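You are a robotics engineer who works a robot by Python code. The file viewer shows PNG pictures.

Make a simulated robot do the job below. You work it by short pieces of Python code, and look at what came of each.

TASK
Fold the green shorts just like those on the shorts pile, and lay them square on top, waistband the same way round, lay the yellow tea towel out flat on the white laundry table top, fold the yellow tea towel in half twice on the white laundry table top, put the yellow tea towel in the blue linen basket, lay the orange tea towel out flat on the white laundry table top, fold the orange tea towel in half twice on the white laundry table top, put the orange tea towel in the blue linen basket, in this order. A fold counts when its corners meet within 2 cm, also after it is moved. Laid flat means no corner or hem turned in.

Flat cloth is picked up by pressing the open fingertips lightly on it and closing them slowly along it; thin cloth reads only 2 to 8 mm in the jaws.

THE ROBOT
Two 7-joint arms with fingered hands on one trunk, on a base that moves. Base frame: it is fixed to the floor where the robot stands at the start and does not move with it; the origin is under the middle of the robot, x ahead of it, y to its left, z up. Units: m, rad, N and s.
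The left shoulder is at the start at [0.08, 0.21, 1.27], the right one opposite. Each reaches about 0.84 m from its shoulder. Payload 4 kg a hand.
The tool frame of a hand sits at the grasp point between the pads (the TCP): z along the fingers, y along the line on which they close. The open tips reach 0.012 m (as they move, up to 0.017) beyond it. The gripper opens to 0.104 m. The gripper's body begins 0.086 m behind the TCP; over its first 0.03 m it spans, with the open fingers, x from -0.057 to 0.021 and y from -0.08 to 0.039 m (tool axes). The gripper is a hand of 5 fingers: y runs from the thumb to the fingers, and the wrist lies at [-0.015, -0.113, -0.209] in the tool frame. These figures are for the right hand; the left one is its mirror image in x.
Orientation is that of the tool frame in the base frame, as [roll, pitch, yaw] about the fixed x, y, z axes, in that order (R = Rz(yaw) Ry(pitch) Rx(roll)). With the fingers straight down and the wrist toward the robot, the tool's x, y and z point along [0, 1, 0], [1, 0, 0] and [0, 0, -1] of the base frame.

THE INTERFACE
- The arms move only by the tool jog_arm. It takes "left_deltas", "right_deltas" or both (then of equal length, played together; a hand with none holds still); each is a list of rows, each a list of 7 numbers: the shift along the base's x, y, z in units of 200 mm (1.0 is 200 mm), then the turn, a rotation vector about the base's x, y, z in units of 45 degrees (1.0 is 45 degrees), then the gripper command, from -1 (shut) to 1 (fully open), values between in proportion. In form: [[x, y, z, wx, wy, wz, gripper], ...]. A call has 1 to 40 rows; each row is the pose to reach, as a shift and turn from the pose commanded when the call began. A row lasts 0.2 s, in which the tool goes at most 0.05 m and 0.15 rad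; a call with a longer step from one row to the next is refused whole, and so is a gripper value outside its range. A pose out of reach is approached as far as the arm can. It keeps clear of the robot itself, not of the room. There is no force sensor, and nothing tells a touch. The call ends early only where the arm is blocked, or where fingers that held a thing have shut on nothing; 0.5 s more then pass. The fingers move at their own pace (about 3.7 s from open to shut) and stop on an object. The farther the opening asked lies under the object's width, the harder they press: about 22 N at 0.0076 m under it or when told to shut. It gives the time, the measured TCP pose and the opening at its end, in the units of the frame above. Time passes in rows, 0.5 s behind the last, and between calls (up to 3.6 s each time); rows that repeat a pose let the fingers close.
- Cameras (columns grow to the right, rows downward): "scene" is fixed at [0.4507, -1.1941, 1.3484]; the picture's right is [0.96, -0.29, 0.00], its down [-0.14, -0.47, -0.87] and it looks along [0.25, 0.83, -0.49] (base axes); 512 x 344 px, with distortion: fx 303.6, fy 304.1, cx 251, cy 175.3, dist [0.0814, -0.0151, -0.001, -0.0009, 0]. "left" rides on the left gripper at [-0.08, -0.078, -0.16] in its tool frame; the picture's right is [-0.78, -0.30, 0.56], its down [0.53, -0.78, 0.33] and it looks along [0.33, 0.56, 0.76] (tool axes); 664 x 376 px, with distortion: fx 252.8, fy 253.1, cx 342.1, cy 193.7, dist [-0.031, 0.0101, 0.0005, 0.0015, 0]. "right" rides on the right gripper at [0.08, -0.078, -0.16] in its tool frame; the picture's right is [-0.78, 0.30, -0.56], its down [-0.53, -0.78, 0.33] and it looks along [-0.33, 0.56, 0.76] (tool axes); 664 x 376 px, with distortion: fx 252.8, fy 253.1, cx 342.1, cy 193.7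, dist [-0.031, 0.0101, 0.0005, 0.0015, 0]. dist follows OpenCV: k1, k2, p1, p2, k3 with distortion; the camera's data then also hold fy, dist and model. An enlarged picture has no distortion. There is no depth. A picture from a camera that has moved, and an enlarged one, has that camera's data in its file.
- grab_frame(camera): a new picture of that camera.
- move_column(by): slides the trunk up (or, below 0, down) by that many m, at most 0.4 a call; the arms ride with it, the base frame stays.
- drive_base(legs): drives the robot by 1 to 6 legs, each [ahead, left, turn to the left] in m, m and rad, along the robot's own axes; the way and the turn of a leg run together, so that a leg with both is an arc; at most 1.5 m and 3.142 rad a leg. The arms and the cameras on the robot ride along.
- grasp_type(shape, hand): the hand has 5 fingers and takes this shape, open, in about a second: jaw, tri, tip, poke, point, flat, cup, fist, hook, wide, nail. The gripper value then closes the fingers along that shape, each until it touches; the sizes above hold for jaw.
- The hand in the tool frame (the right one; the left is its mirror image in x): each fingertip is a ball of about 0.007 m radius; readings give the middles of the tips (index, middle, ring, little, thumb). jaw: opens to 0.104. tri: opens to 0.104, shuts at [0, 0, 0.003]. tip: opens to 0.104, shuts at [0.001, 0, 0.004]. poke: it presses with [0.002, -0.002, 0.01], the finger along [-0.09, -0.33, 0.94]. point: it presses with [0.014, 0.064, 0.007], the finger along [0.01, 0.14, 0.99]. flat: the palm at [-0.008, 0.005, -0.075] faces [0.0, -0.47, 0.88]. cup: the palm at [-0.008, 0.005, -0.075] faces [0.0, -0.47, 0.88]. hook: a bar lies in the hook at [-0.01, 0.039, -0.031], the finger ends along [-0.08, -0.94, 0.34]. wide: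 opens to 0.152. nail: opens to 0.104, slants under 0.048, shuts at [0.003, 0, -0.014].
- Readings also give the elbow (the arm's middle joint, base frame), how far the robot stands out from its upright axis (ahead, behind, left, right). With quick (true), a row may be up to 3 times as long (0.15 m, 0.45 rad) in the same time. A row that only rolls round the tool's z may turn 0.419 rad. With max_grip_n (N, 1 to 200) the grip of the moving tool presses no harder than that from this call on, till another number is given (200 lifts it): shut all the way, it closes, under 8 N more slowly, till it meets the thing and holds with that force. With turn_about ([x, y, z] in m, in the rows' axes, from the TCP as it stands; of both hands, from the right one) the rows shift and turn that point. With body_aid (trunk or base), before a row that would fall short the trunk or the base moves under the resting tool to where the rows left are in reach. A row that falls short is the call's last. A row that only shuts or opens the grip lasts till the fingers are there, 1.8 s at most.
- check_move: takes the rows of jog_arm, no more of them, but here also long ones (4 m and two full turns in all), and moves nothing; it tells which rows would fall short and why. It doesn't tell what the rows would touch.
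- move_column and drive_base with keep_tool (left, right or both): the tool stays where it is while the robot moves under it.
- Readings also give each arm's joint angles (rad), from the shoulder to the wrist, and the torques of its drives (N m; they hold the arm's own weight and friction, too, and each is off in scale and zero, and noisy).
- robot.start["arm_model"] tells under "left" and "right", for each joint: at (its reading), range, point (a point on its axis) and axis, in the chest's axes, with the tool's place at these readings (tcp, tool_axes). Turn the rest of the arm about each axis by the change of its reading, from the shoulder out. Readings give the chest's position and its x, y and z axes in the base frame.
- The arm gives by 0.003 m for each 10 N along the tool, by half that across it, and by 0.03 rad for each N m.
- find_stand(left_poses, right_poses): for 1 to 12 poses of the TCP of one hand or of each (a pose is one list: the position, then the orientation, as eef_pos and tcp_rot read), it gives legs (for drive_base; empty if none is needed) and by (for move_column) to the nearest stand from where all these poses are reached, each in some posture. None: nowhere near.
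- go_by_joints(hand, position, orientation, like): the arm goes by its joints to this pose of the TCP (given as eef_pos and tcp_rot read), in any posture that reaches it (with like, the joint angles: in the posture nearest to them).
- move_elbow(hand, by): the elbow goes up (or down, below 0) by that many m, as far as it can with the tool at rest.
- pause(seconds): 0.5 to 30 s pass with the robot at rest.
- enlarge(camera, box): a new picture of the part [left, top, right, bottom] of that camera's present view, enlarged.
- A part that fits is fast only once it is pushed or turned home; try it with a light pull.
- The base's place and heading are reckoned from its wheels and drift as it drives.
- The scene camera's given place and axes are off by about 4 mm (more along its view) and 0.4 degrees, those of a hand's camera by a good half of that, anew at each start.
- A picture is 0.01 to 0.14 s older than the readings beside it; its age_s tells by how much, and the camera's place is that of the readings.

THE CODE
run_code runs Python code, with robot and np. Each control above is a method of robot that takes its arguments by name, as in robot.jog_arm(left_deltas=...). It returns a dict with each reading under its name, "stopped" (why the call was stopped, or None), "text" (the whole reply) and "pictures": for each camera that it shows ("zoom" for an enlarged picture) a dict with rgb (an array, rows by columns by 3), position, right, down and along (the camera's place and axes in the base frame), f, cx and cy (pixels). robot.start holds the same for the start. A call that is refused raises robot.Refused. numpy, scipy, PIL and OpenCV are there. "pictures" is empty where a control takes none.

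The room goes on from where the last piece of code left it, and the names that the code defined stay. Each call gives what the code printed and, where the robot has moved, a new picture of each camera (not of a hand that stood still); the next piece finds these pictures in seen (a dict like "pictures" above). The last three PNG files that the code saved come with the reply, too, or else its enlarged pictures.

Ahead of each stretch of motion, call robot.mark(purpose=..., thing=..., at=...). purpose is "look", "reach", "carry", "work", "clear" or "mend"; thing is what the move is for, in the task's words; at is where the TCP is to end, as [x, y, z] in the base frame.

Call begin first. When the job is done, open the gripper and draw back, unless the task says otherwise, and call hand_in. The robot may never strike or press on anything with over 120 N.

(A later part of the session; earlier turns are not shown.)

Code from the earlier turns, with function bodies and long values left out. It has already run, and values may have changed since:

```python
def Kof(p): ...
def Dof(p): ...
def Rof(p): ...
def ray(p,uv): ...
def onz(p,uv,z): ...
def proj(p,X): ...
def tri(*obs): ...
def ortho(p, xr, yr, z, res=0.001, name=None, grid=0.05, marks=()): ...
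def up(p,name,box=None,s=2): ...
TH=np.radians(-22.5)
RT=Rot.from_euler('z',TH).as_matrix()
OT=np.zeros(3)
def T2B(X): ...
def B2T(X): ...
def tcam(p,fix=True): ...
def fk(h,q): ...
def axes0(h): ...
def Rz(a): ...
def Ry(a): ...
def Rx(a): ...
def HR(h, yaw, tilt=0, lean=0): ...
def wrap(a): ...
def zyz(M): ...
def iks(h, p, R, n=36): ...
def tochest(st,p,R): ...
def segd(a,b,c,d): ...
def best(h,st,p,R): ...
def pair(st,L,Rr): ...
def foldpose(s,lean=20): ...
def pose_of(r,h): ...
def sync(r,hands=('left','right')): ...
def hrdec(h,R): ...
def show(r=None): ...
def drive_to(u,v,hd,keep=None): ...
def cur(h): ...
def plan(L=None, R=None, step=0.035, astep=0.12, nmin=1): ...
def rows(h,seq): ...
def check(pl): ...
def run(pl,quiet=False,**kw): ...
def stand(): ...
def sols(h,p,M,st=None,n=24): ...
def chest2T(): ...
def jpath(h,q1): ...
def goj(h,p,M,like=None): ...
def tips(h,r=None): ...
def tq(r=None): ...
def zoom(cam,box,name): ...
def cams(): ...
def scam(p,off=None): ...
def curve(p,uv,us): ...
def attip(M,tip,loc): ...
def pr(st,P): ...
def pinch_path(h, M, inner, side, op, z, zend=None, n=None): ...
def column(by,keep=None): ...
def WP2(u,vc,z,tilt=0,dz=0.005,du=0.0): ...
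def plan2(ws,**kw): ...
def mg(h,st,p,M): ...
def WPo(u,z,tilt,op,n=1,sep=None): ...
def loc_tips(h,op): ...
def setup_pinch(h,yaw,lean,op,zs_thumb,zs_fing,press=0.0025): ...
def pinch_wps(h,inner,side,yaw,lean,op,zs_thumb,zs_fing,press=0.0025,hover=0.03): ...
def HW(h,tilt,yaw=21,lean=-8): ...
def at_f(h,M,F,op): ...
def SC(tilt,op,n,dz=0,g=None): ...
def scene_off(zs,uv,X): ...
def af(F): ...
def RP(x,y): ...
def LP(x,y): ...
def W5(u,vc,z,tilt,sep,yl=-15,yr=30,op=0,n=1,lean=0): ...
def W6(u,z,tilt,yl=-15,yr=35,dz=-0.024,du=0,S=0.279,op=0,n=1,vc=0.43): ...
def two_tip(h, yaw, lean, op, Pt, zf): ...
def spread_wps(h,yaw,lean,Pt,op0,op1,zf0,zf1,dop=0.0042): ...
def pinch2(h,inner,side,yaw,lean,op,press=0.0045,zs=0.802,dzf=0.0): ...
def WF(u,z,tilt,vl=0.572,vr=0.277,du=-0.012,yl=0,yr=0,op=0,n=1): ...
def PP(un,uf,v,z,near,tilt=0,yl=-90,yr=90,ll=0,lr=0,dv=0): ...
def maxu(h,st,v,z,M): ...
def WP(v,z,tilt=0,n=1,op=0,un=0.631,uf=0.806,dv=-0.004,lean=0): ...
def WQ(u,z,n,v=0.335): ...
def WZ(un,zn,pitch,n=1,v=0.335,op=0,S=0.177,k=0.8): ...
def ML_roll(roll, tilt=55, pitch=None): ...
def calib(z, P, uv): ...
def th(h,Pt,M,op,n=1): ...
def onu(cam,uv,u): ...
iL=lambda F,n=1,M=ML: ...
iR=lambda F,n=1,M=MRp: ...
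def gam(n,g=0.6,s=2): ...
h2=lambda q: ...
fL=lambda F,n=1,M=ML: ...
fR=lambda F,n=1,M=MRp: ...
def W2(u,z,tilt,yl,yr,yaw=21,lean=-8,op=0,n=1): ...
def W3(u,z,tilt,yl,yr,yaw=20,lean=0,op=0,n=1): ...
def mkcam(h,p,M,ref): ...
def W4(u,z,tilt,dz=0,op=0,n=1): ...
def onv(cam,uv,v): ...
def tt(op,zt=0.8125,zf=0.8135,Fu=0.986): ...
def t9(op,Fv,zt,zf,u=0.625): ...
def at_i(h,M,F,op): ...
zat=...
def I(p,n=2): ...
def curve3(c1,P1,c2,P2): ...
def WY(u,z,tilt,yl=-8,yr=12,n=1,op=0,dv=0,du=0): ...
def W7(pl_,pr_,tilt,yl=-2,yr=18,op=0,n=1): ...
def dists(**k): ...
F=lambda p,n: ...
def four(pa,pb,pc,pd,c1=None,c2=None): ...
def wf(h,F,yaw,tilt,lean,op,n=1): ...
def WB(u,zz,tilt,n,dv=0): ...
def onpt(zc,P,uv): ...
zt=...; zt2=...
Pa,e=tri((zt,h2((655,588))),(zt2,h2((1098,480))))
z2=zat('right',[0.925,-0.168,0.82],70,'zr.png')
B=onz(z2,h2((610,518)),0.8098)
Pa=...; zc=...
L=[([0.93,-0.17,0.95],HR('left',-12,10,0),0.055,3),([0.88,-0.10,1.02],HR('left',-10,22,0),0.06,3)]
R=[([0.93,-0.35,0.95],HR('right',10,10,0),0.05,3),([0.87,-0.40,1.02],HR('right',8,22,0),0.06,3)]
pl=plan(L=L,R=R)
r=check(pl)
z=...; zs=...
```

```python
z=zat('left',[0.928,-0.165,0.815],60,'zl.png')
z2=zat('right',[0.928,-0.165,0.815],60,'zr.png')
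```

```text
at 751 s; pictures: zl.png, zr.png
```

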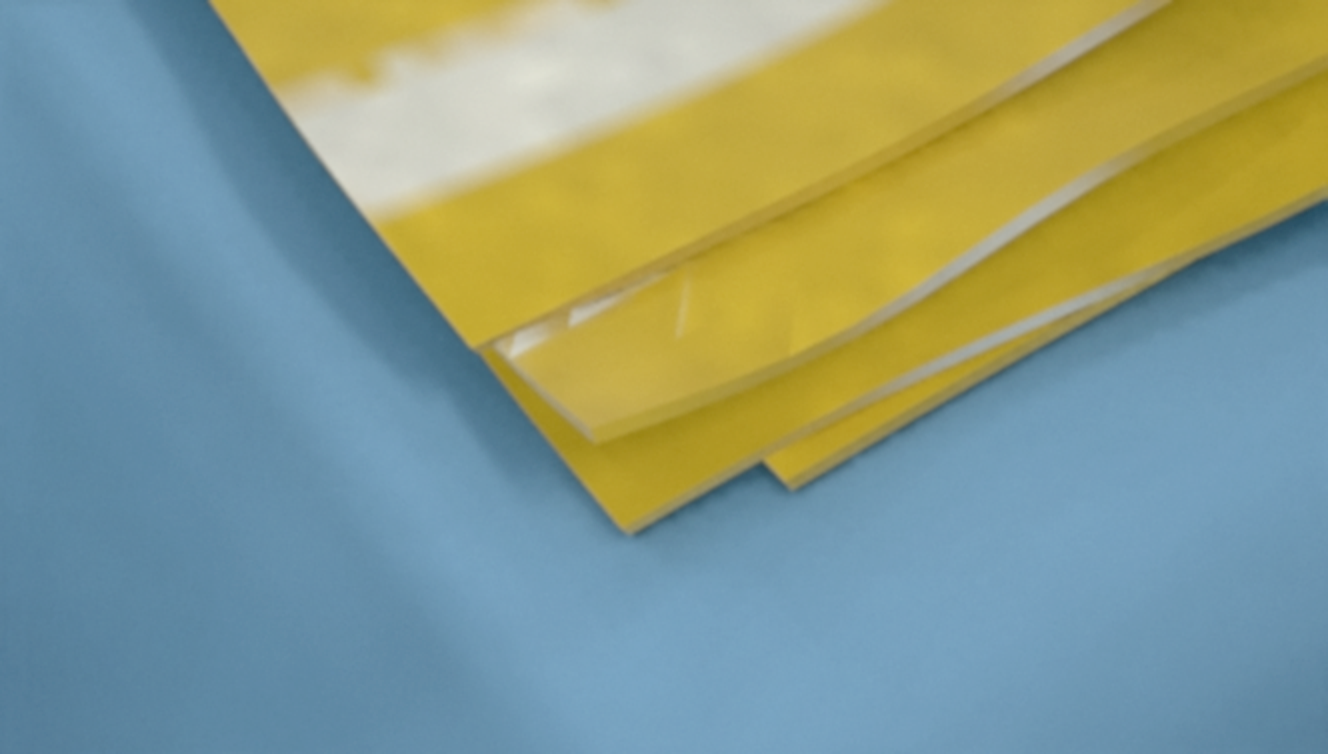

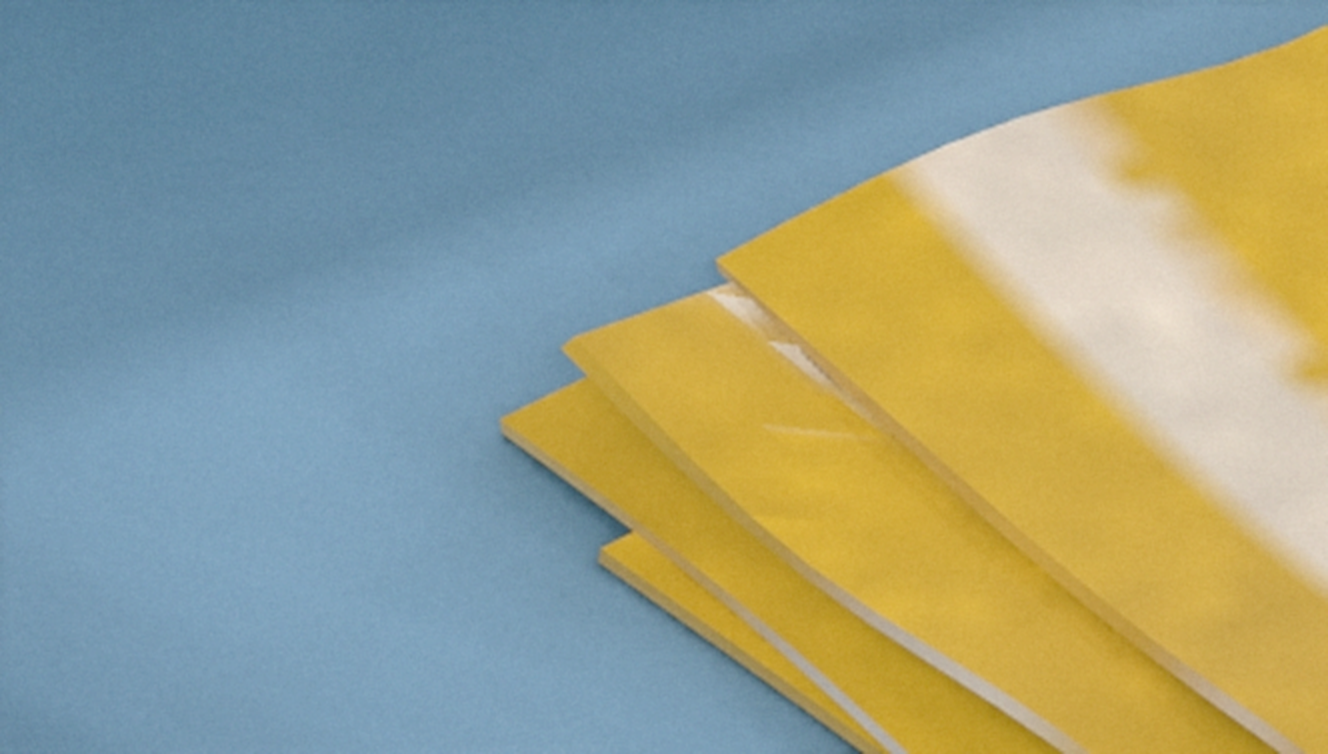

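```python
oY=four(((501,425),(630,530)),((600,555),(793,486)),((718,265),(476,348)),((565,345),(597,435)))
```

```text
A [ 0.9263 -0.1582  0.8073] 0.0003
B [ 0.9233 -0.1671  0.8069] 0.0003
C [ 0.9372 -0.1582  0.8135] 0.0002
D [ 0.927  -0.1602  0.816 ] 0.0004
{'AB': (0.93, 0.93), 'AC': (1.26, 1.1), 'AD': (0.89, 0.21), 'BC': (1.78, 1.65), 'BD': (1.19, 0.78), 'CD': (1.07, 1.05)}
at 751 s; pictures: none, as the robot has not moved
```

```python
robot.mark(purpose='reach',thing='orange tea towel',at=T2B([0.85,0.888,0.82]).tolist())
drive_to(0.31,0.71,14)
C=cams()
z=zat('left',[1.0,0.88,0.82],300,'zl.png',0.8)
z2=zat('right',[1.0,0.88,0.82],300,'zr.png',0.8)
zs=zat('scene',[1.0,0.88,0.82],60,'zs.png',0.8)
```

```text
t 756.5 stopped None base [0.3183 0.7051] 12.76 chest z 1.2693
left T [0.8016 0.9829 1.0211] err mm [0. 0. 0.] rot err 0.0 open 0.0593 q [0.749, 0.316, -0.866, 2.016, 0.18, -1.176, 0.113] elbow [0.3846 1.0025 0.98  ]
right T [0.8678 0.6896 1.0211] err mm [0. 0. 0.] rot err 0.0 open 0.0584 q [-0.754, 0.305, 0.742, 2.002, 0.012, -1.218, -0.257] elbow [0.4744 0.5872 0.979 ]
at 756 s; pictures: scene, right, left, zl.png, zr.png, zs.png
```

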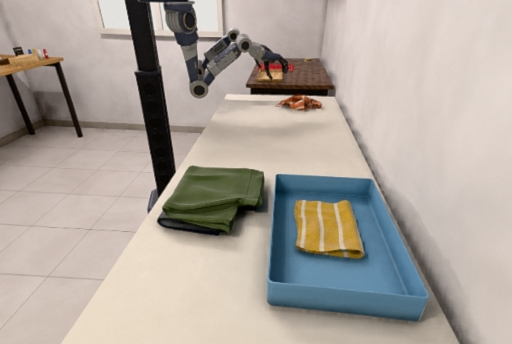

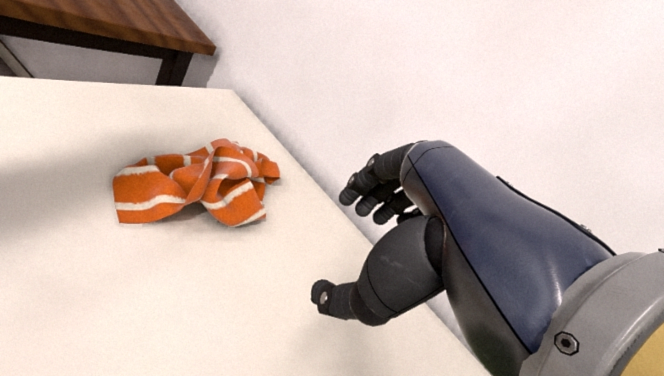

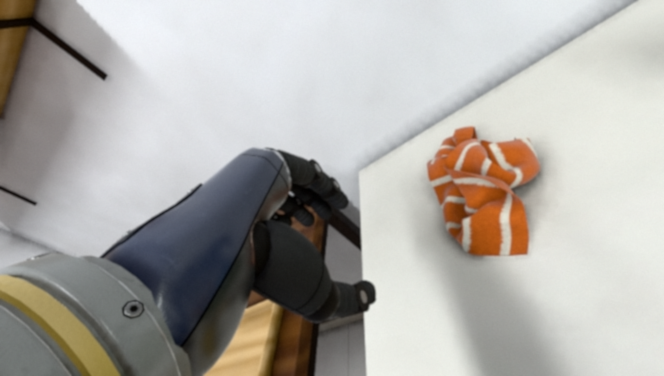

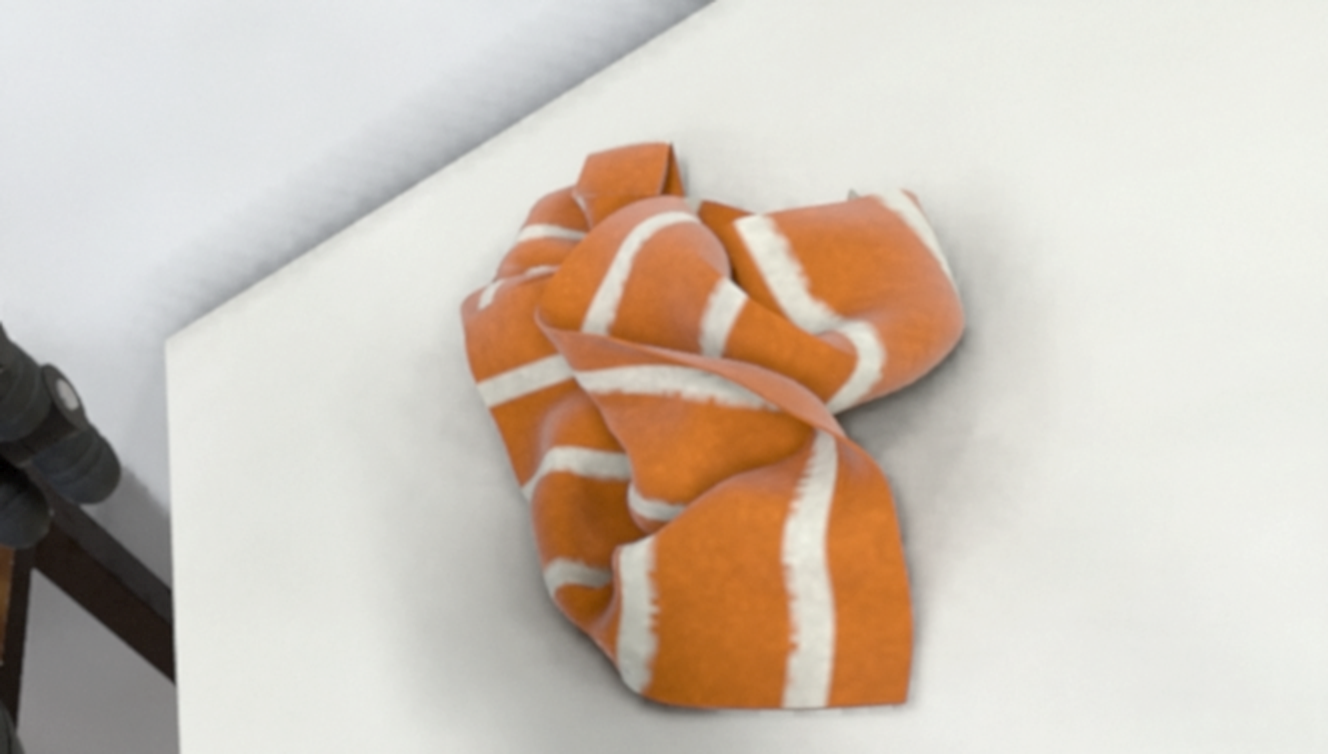

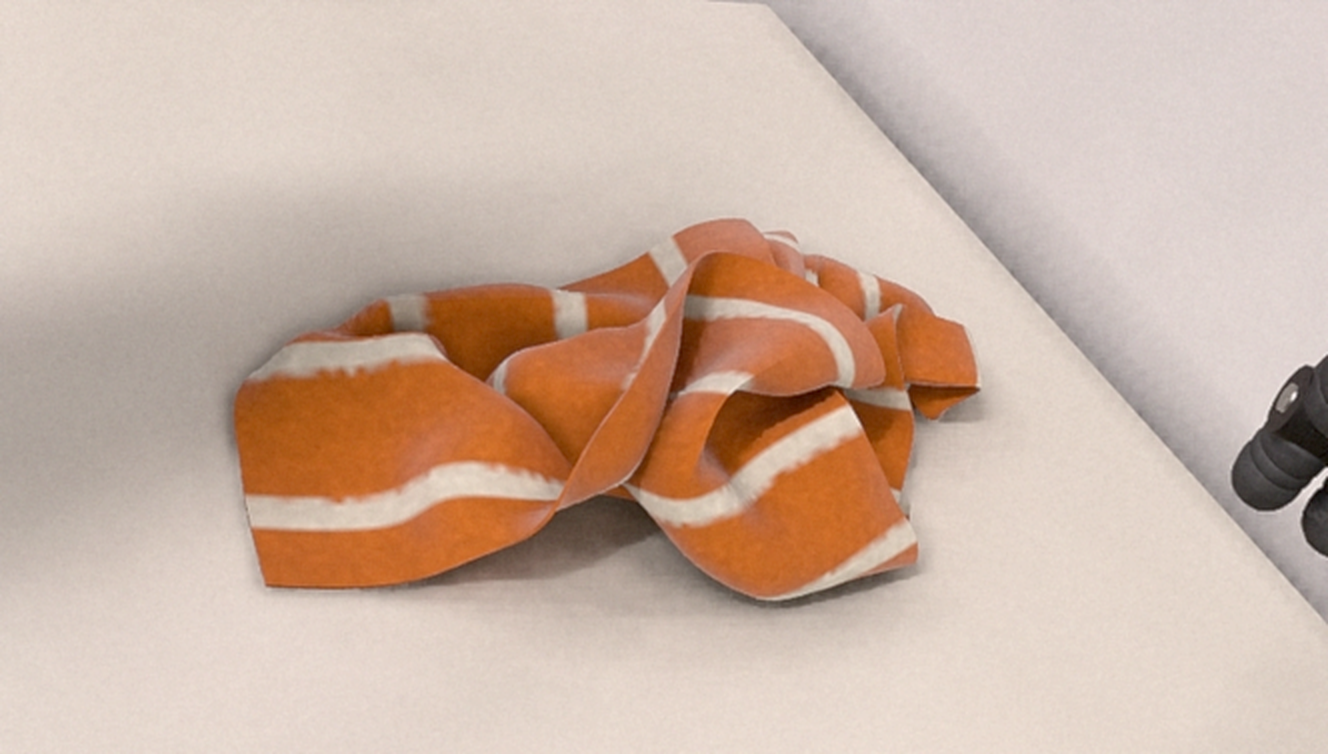

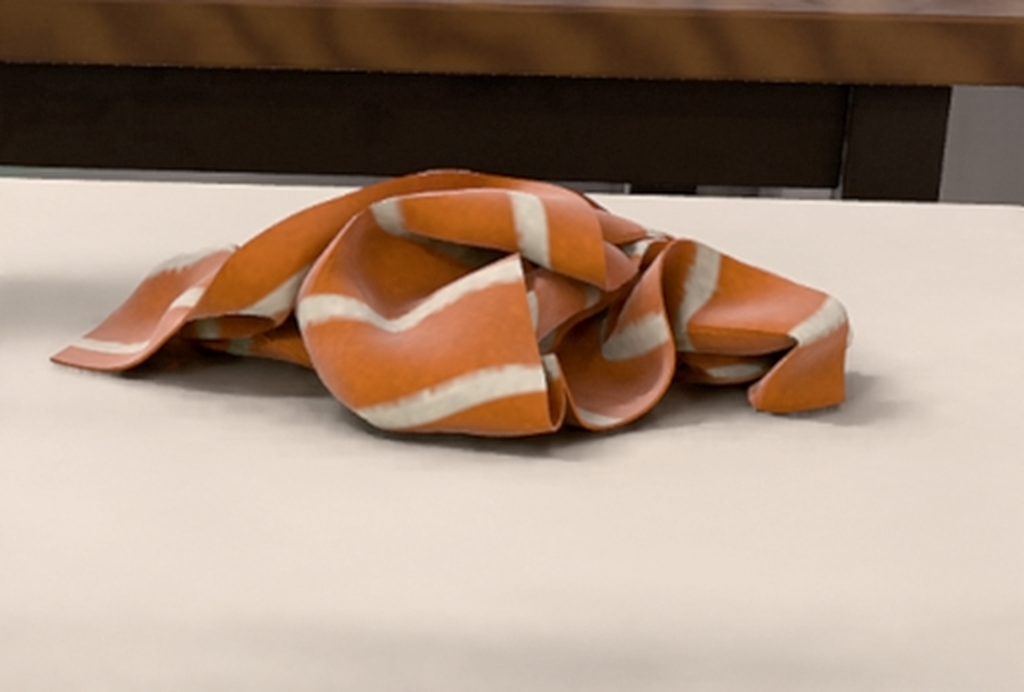

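```python
z=zat('left',[1.02,0.88,0.83],150,'zl.png',0.7)
z2=zat('right',[1.03,0.86,0.835],140,'zr.png',0.7)
zs=zat('scene',[1.05,0.86,0.84],30,'zs.png',0.7)
```

```text
at 756 s; pictures: zl.png, zr.png, zs.png
```

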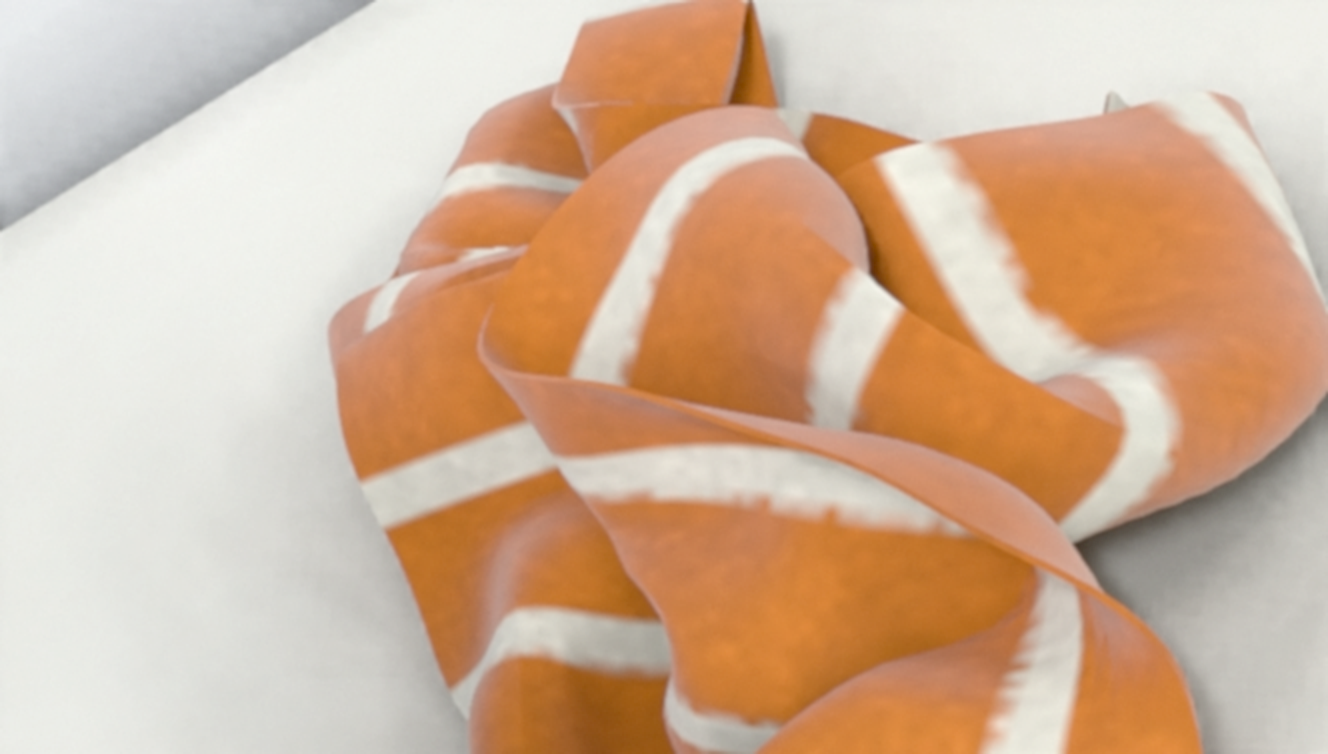

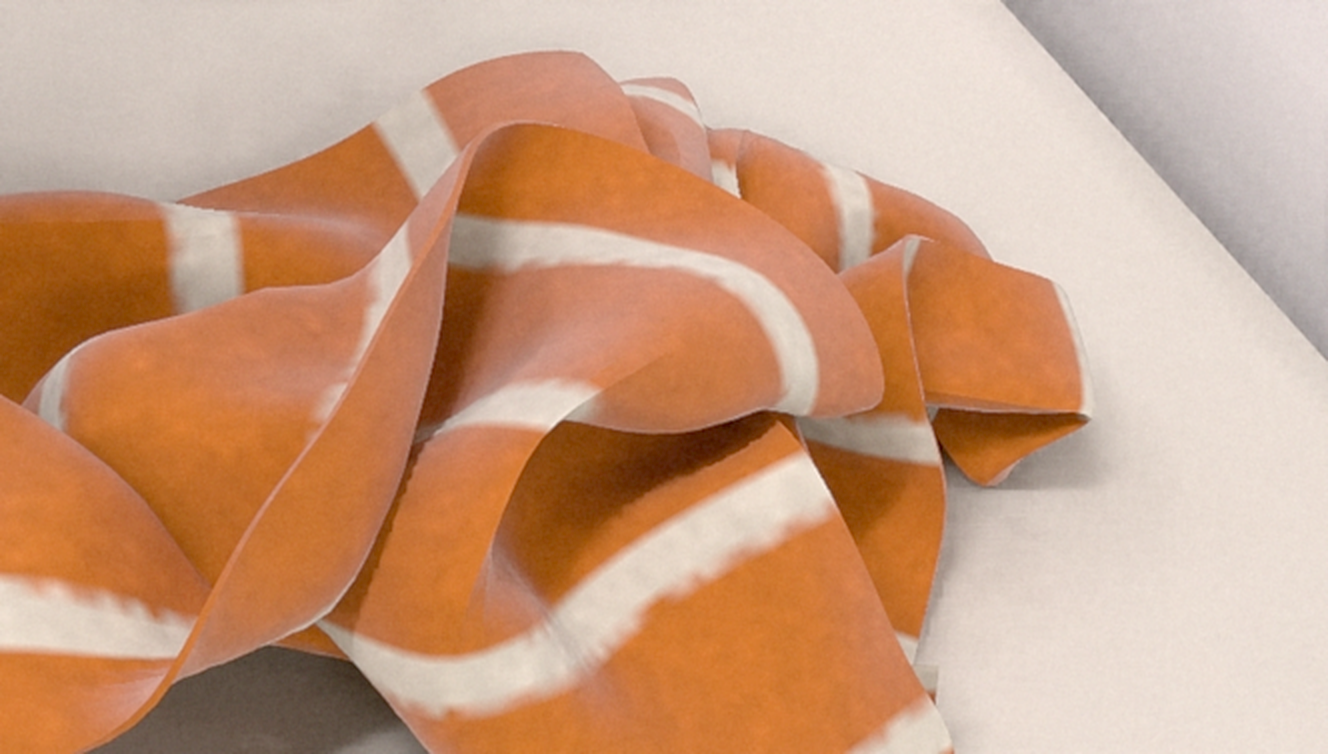

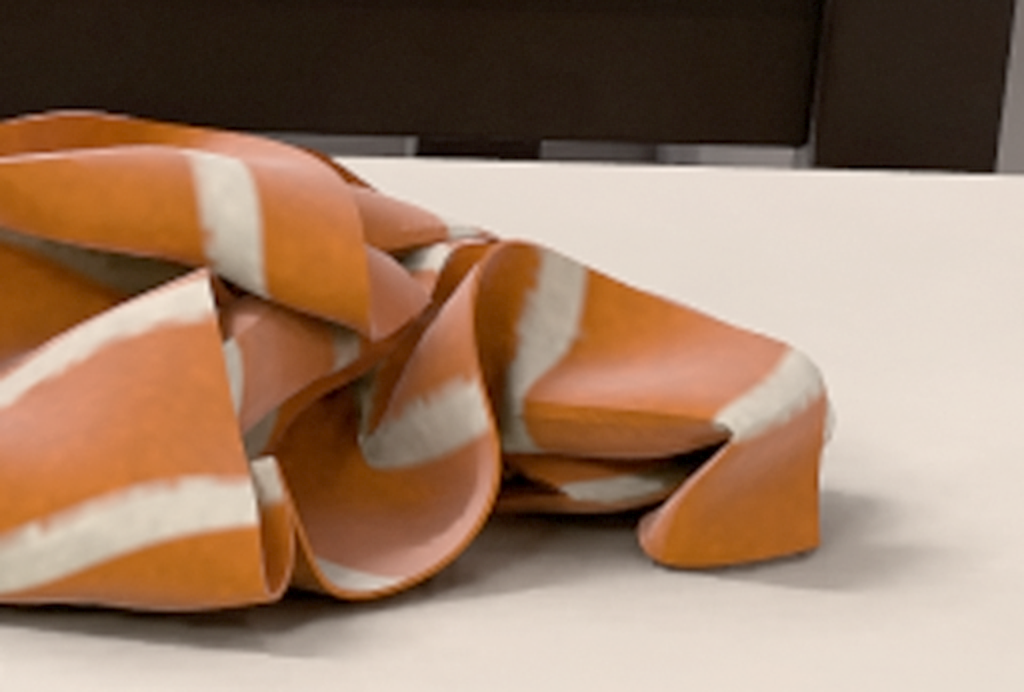

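```python
z=zat('left',[0.89,0.91,0.81],130,'zl.png',0.7)
z2=zat('right',[0.89,0.91,0.81],130,'zr.png',0.7)
ortho(C['left'],(0.78,1.2),(0.72,1.06),0.803,0.0005,'o1.png',0.05)
```

```text
at 756 s; pictures: zl.png, zr.png, o1.png
```

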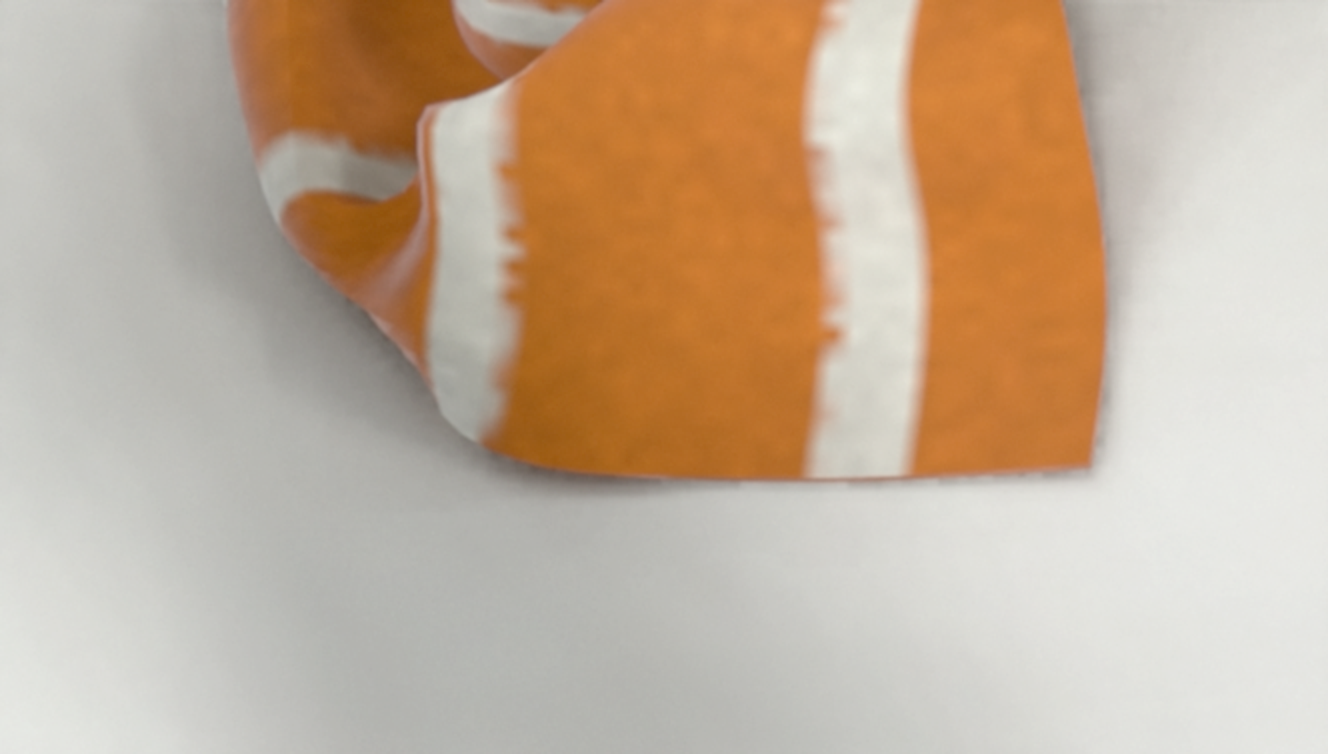

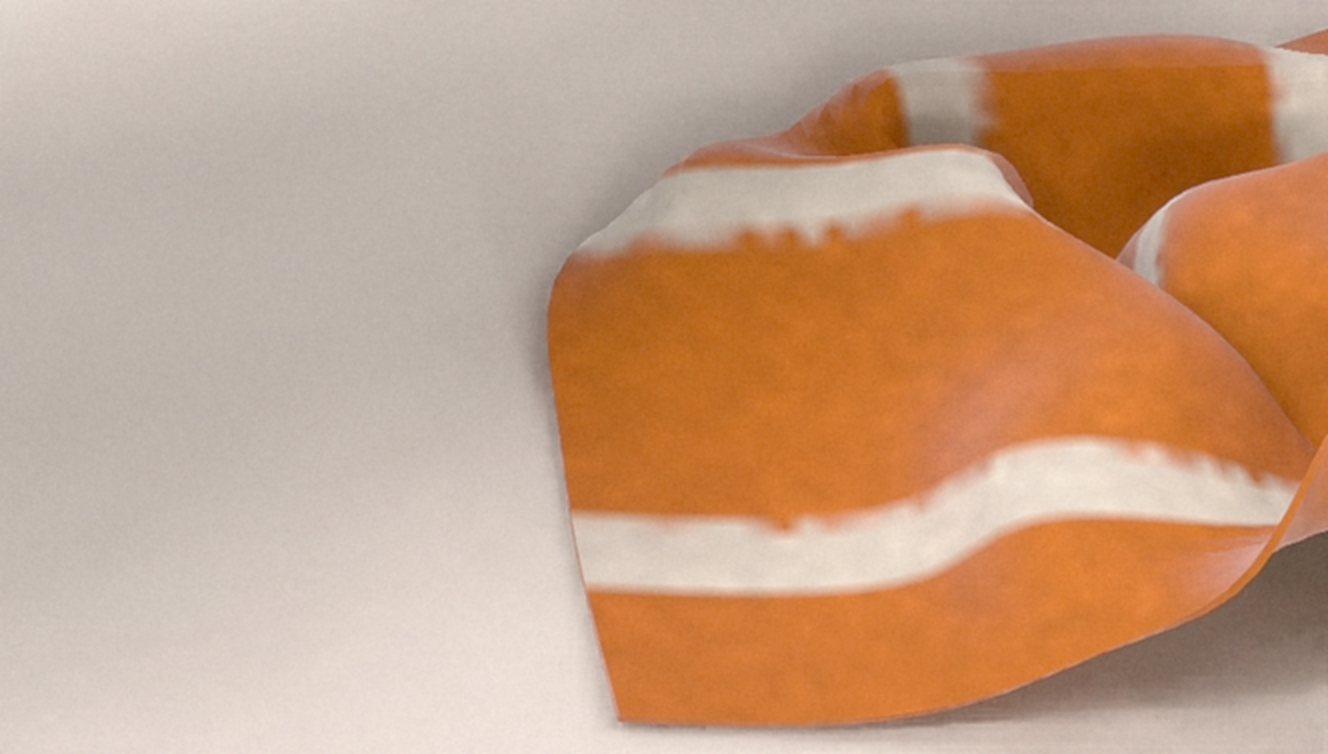

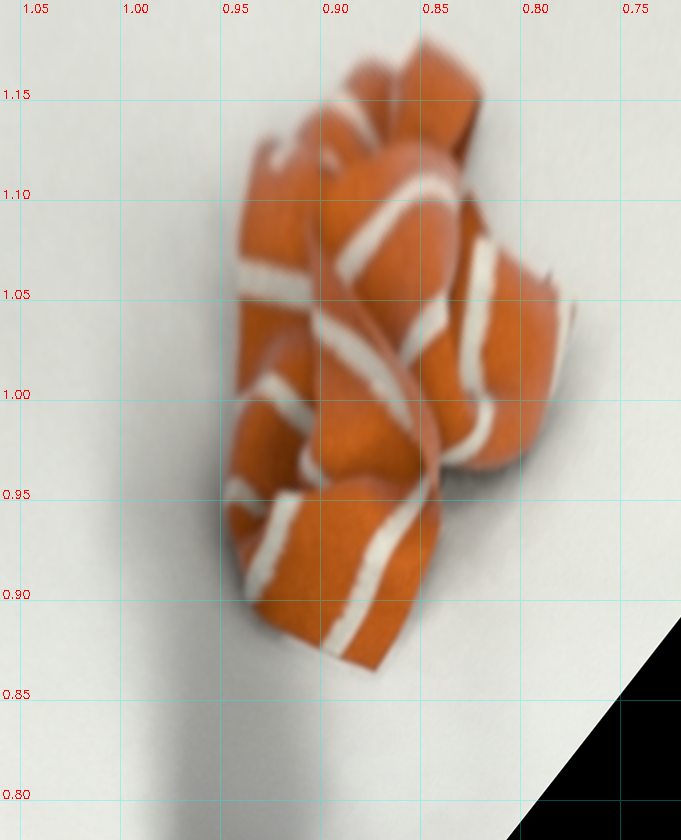

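```python
for st in [(0.16,0.76,3,1.27),(0.16,0.76,3,1.2),(0.19,0.76,3,1.27),(0.19,0.76,3,1.2)]:
    print(st,[mg('left',st,np.array([0.88,0.885,0.812]),HR('left',-5,t,0)) for t in (-6,0,10,20)], mg('left',st,np.array([0.49,0.78,0.812]),HR('left',0,-6,0)), mg('right',st,np.array([0.475,0.75,0.79]),HR('right',20,55,0)))
print(onz(C['left'],(359,170),0.802), onz(C['right'],(232,89),0.802))
```

```text
(0.16, 0.76, 3, 1.27) [None, None, 0.38, 0.51] 0.56 0.6
(0.16, 0.76, 3, 1.2) [0.18, 0.44, 0.67, 0.79] 0.49 0.62
(0.19, 0.76, 3, 1.27) [0.24, 0.45, 0.64, 0.73] 0.66 0.64
(0.19, 0.76, 3, 1.2) [0.54, 0.7, 0.81, 0.75] 0.43 0.61
[1.258  1.0998 0.802 ] [1.2591 1.1033 0.802 ]
at 756 s; pictures: none, as the robot has not moved
```

```python
robot.mark(purpose='reach',thing='orange tea towel',at=T2B([0.89,0.886,0.812]).tolist())
drive_to(0.18,0.76,3)
L=[wf('left',[0.86,0.90,0.92],-8,14,0,0.025,4),wf('left',[0.897,0.892,0.855],-6,8,0,0.014,3)]
R=[([0.66,0.60,0.98],HR('right',10,20,0),0.06,4),([0.60,0.60,0.94],HR('right',14,15,0),0.06,3)]
pl=plan(L=L,R=R); r=check(pl)
if 'every row' in r['text']:
    run(pl)
    C=cams()
    ortho(C['left'],(0.78,1.2),(0.72,1.06),0.803,0.0005,'o1.png',0.05)
    ortho(C['right'],(0.42,1.0),(0.5,1.15),0.802,0.0008,'o2.png',0.05)
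    print(tips('left').round(4))
```

```text
t 758.5 stopped None base [0.1791 0.7552] 2.73 chest z 1.2693
left T [0.6996 0.9517 1.0208] err mm [0. 0. 0.] rot err 0.0 open 0.0593 q [0.749, 0.316, -0.866, 2.016, 0.18, -1.175, 0.113] elbow [0.2923 1.04   0.98  ]
right T [0.7148 0.6514 1.0213] err mm [0. 0. 0.] rot err 0.0 open 0.0584 q [-0.756, 0.305, 0.742, 2.0, 0.012, -1.218, -0.257] elbow [0.3106 0.6168 0.979 ]
9 rows: every row is in reach
left fingertips at the last pose, as now bent (base frame): [[1.181, 0.456, 0.858], [1.19, 0.47, 0.858], [1.198, 0.485, 0.862], [1.205, 0.497, 0.875], [1.119, 0.496, 0.849]]
right fingertips at the last pose, as now bent (base frame): [[0.821, 0.325, 0.945], [0.818, 0.308, 0.945], [0.815, 0.291, 0.949], [0.812, 0.277, 0.961], [0.748, 0.33, 0.927]]
t 760.8 stopped None base [0.1792 0.7551] 2.73 chest z 1.2695
left T [0.8809 0.8827 0.8573] err mm [-0.1 -0.4 -0. ] rot err 0.2 open 0.0154 q [0.124, 0.866, -0.798, 0.759, 0.311, -0.71, 0.377] elbow [0.4601 1.024  1.064 ]
right T [0.5997 0.5998 0.9403] err mm [-0.3 -0.2  0.3] rot err 0.2 open 0.0584 q [-0.749, -0.354, 0.668, 2.208, 0.236, -1.007, -0.003] elbow [0.1751 0.4763 0.994 ]
[[0.8913 0.8753 0.8559]
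 [0.894  0.8926 0.8561]
 [0.8987 0.9084 0.8593]
 [0.9005 0.9226 0.872 ]
 [0.8732 0.8828 0.8547]]
at 761 s; pictures: scene, right, left, o1.png, o2.png
```

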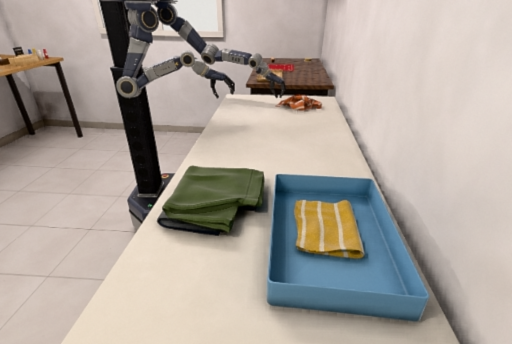

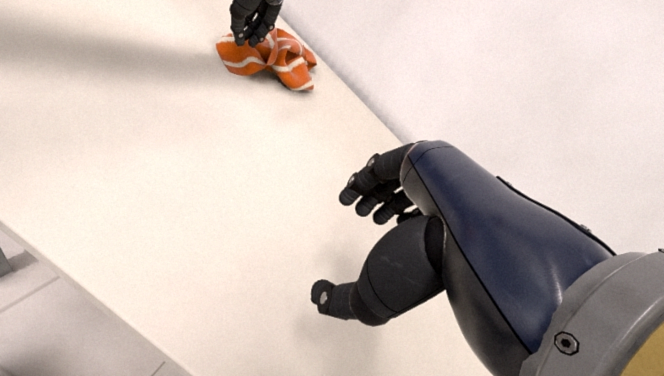

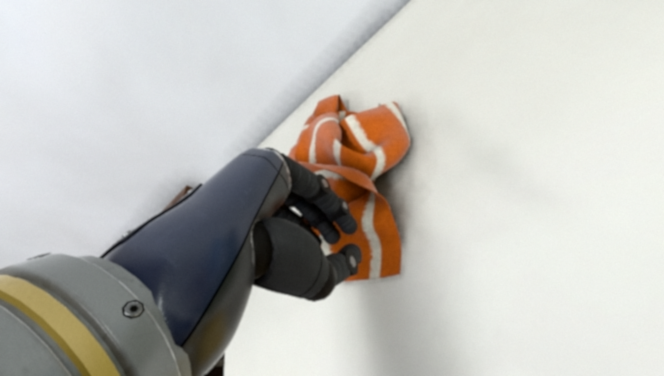

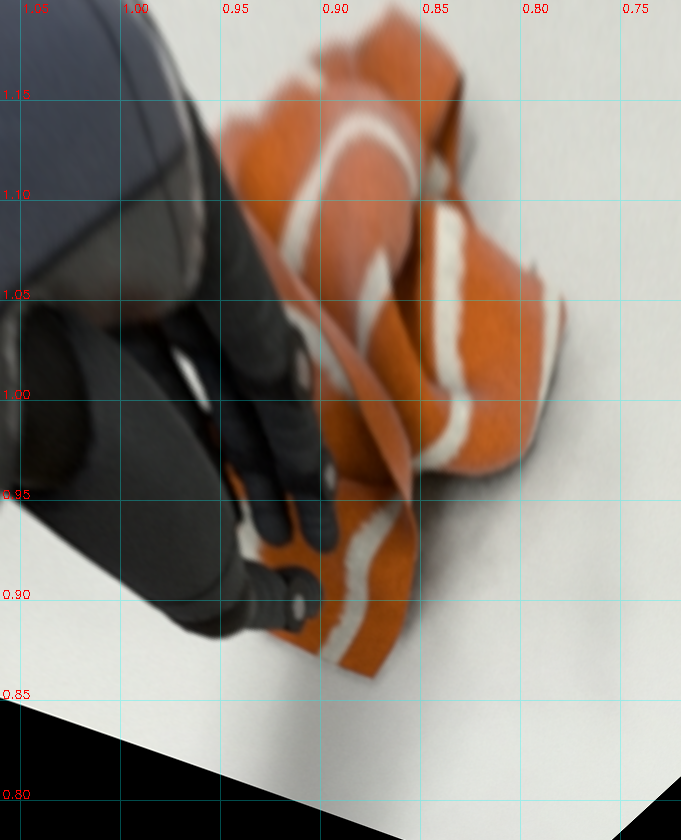

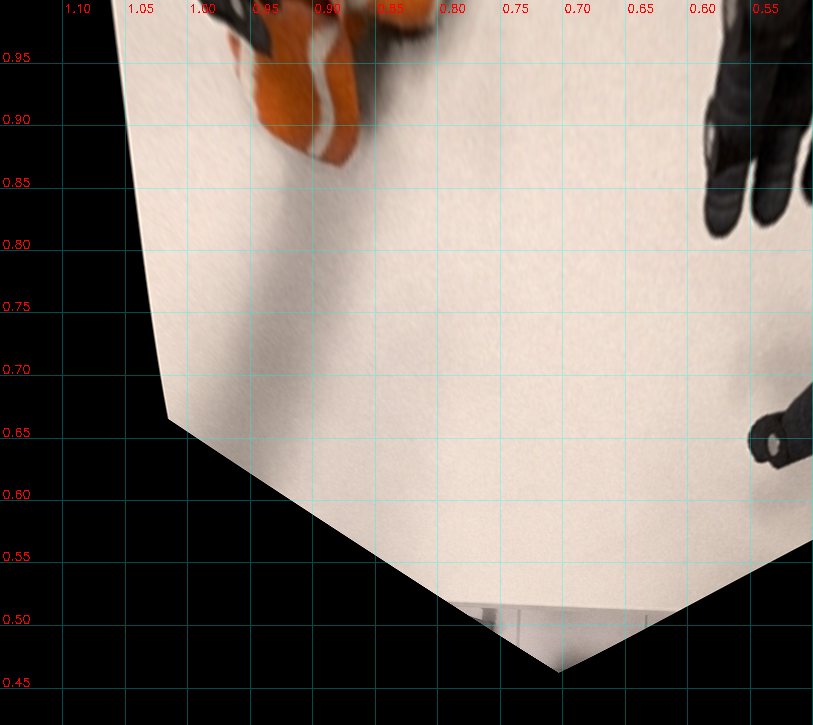

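```python
z2=zoom('right',[0,200,310,376],'zr.png')
```

```text
at 761 s; pictures: zr.png
```

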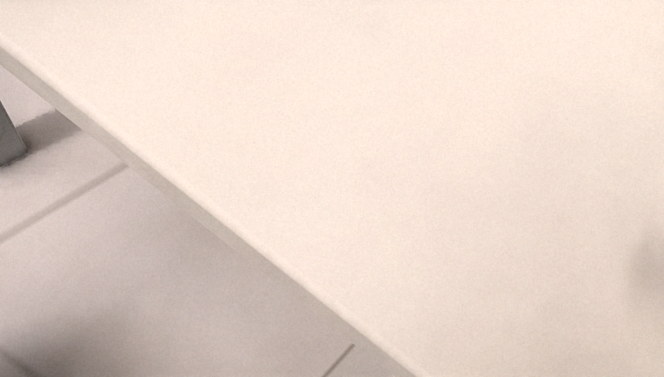

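```python
P=np.array([onz(z2,q,0.777) for q in ((0,68),(80,128),(245,256))]); print(P.round(4))
P2=np.array([onz(z2,q,0.801) for q in ((0,47),(130,148),(300,285),(415,376))]); print(P2.round(4))
print(np.polyfit(P[:,1],P[:,0],1),np.polyfit(P2[:,1],P2[:,0],1))
zb=zoom('left',[240,0,440,170],'zl.png')
```

```text
[[0.5186 0.7973 0.777 ]
 [0.5178 0.7633 0.777 ]
 [0.515  0.6866 0.777 ]]
[[0.5188 0.7923 0.801 ]
 [0.517  0.7391 0.801 ]
 [0.5134 0.6623 0.801 ]
 [0.5111 0.6067 0.801 ]]
[0.0325 0.4928] [0.0428 0.4851]
at 761 s; pictures: zl.png
```

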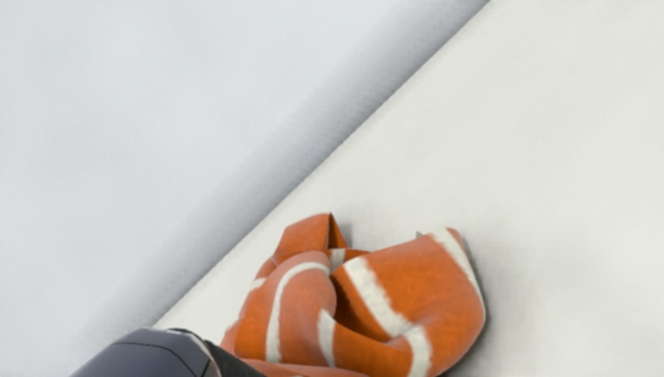

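```python
Pb=np.array([onz(zb,q,0.802) for q in ((492,0),(300,188),(152,326))]); print(Pb.round(4),np.polyfit(Pb[:,1],Pb[:,0],1))
RT0,OT0,TH0=RT.copy(),OT.copy(),TH
SPOS=np.array(robot.grab_frame(camera='scene')['pictures']['scene']['position'])
def tcam(p,fix=True):
    q=dict(p); sc=np.linalg.norm(np.array(p['position'])-SPOS)<1e-3
    R_,O_=(RT0,OT0) if sc else (RT,OT)
    q['position']=(np.array(p['position'])-O_)@R_
    for k in('right','down','along'): q[k]=np.array(p[k])@R_
    return q
def reanchor(Pold,Pnew,dang):
    # the point Pold (old T) gets coordinates Pnew; the new axes are turned by dang against the old ones
    global RT,OT,TH
    B=T2B(Pold); TH=TH+dang; RT=Rz(TH); OT=B-RT@np.array(Pnew)
print(np.allclose(RT,Rz(TH)))
reanchor([0.5172,0.75,0],[0.502,0.775,0],-np.arctan(0.036))
show()
C=cams()
z=zat('left',[0.87,0.91,0.81],130,'zl.png',0.7)
ortho(C['left'],(0.78,1.0),(0.82,1.0),0.803,0.0003,'o1.png',0.02)
```

```text
[[1.2282 0.6437 0.802 ]
 [1.2306 0.8368 0.802 ]
 [1.2438 1.0234 0.802 ]] [0.0411 1.1999]
True
t 760.8 stopped None base [0.164 0.768] 4.79 chest z 1.2695
left T [0.8607 0.9207 0.8573] err mm [-0.1 -0.4 -0. ] rot err 0.2 open 0.0154 q [0.124, 0.866, -0.798, 0.759, 0.311, -0.71, 0.377] elbow [0.4351 1.0468 1.064 ]
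right T [0.5899 0.6278 0.9403] err mm [-0.3 -0.2  0.3] rot err 0.2 open 0.0584 q [-0.749, -0.354, 0.668, 2.208, 0.236, -1.007, -0.003] elbow [0.1699 0.4891 0.994 ]
at 761 s; pictures: zl.png, o1.png
```

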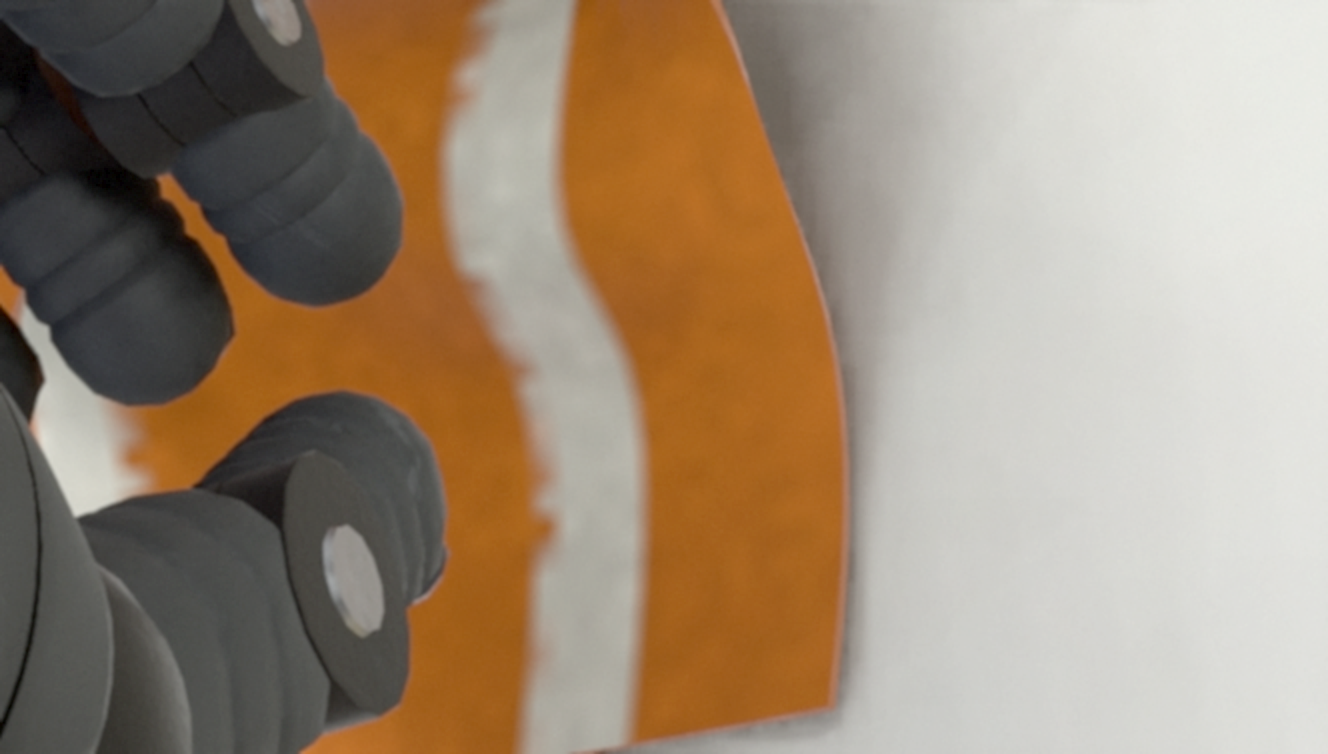

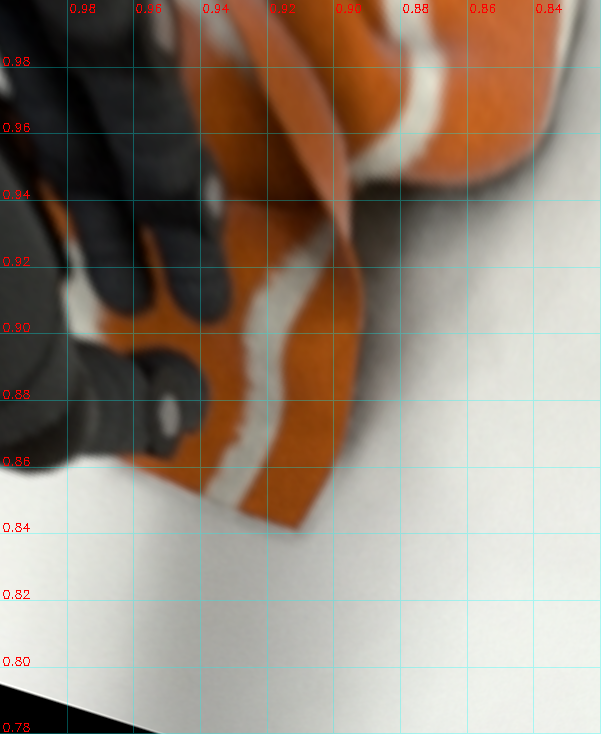

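```python
L1=[wf('left',[0.887,0.932,0.83],-4,7,0,0.0135,2),wf('left',[0.887,0.932,0.8075],-4,6,0,0.0135,3)]
L2=[wf('left',[0.80,0.912,0.807],-1,0,0,0.0135,5),wf('left',[0.56,0.852,0.807],7,-7,0,0.0135,11),wf('left',[0.512,0.84,0.807],8,-8,0,0.0135,4),wf('left',[0.54,0.89,0.88],-10,10,0,0.04,4)]
pl=plan(L=L1+L2); r=check(pl)
if 'every row' in r['text']:
    robot.mark(purpose='reach',thing='orange tea towel',at=T2B(L1[-1][0]).tolist())
    run(plan(L=L1),quiet=True)
    robot.mark(purpose='work',thing='orange tea towel',at=T2B(L2[2][0]).tolist())
    run(plan(L=L2))
    C=cams()
    z=zat('left',[0.60,0.83,0.81],330,'zl.png',0.8)
    z2=zat('right',[0.58,0.83,0.81],300,'zr.png',0.8)
    zs=zat('scene',[0.63,0.85,0.82],70,'zs.png',0.8)
```

```text
29 rows: every row is in reach
left fingertips at the last pose, as now bent (base frame): [[0.824, 0.579, 0.878], [0.834, 0.592, 0.878], [0.846, 0.605, 0.882], [0.854, 0.617, 0.894], [0.811, 0.594, 0.877]]
t 768.3 stopped None base [0.164 0.768] 4.79 chest z 1.2689
left T [0.5104 0.8835 0.8786] err mm [-0.3 -1.  -1. ] rot err 0.2 open 0.0389 q [0.154, -0.473, -0.436, 2.128, -0.157, -0.873, -0.056] elbow [0.0727 0.9592 1.01  ]
right T [0.5896 0.6269 0.9398] err mm [-0.5 -1.1 -0.2] rot err 0.2 open 0.0584 q [-0.749, -0.347, 0.674, 2.204, 0.239, -1.011, -0.009] elbow [0.1718 0.49   0.992 ]
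at 768 s; pictures: scene, left, zl.png, zr.png, zs.png
```

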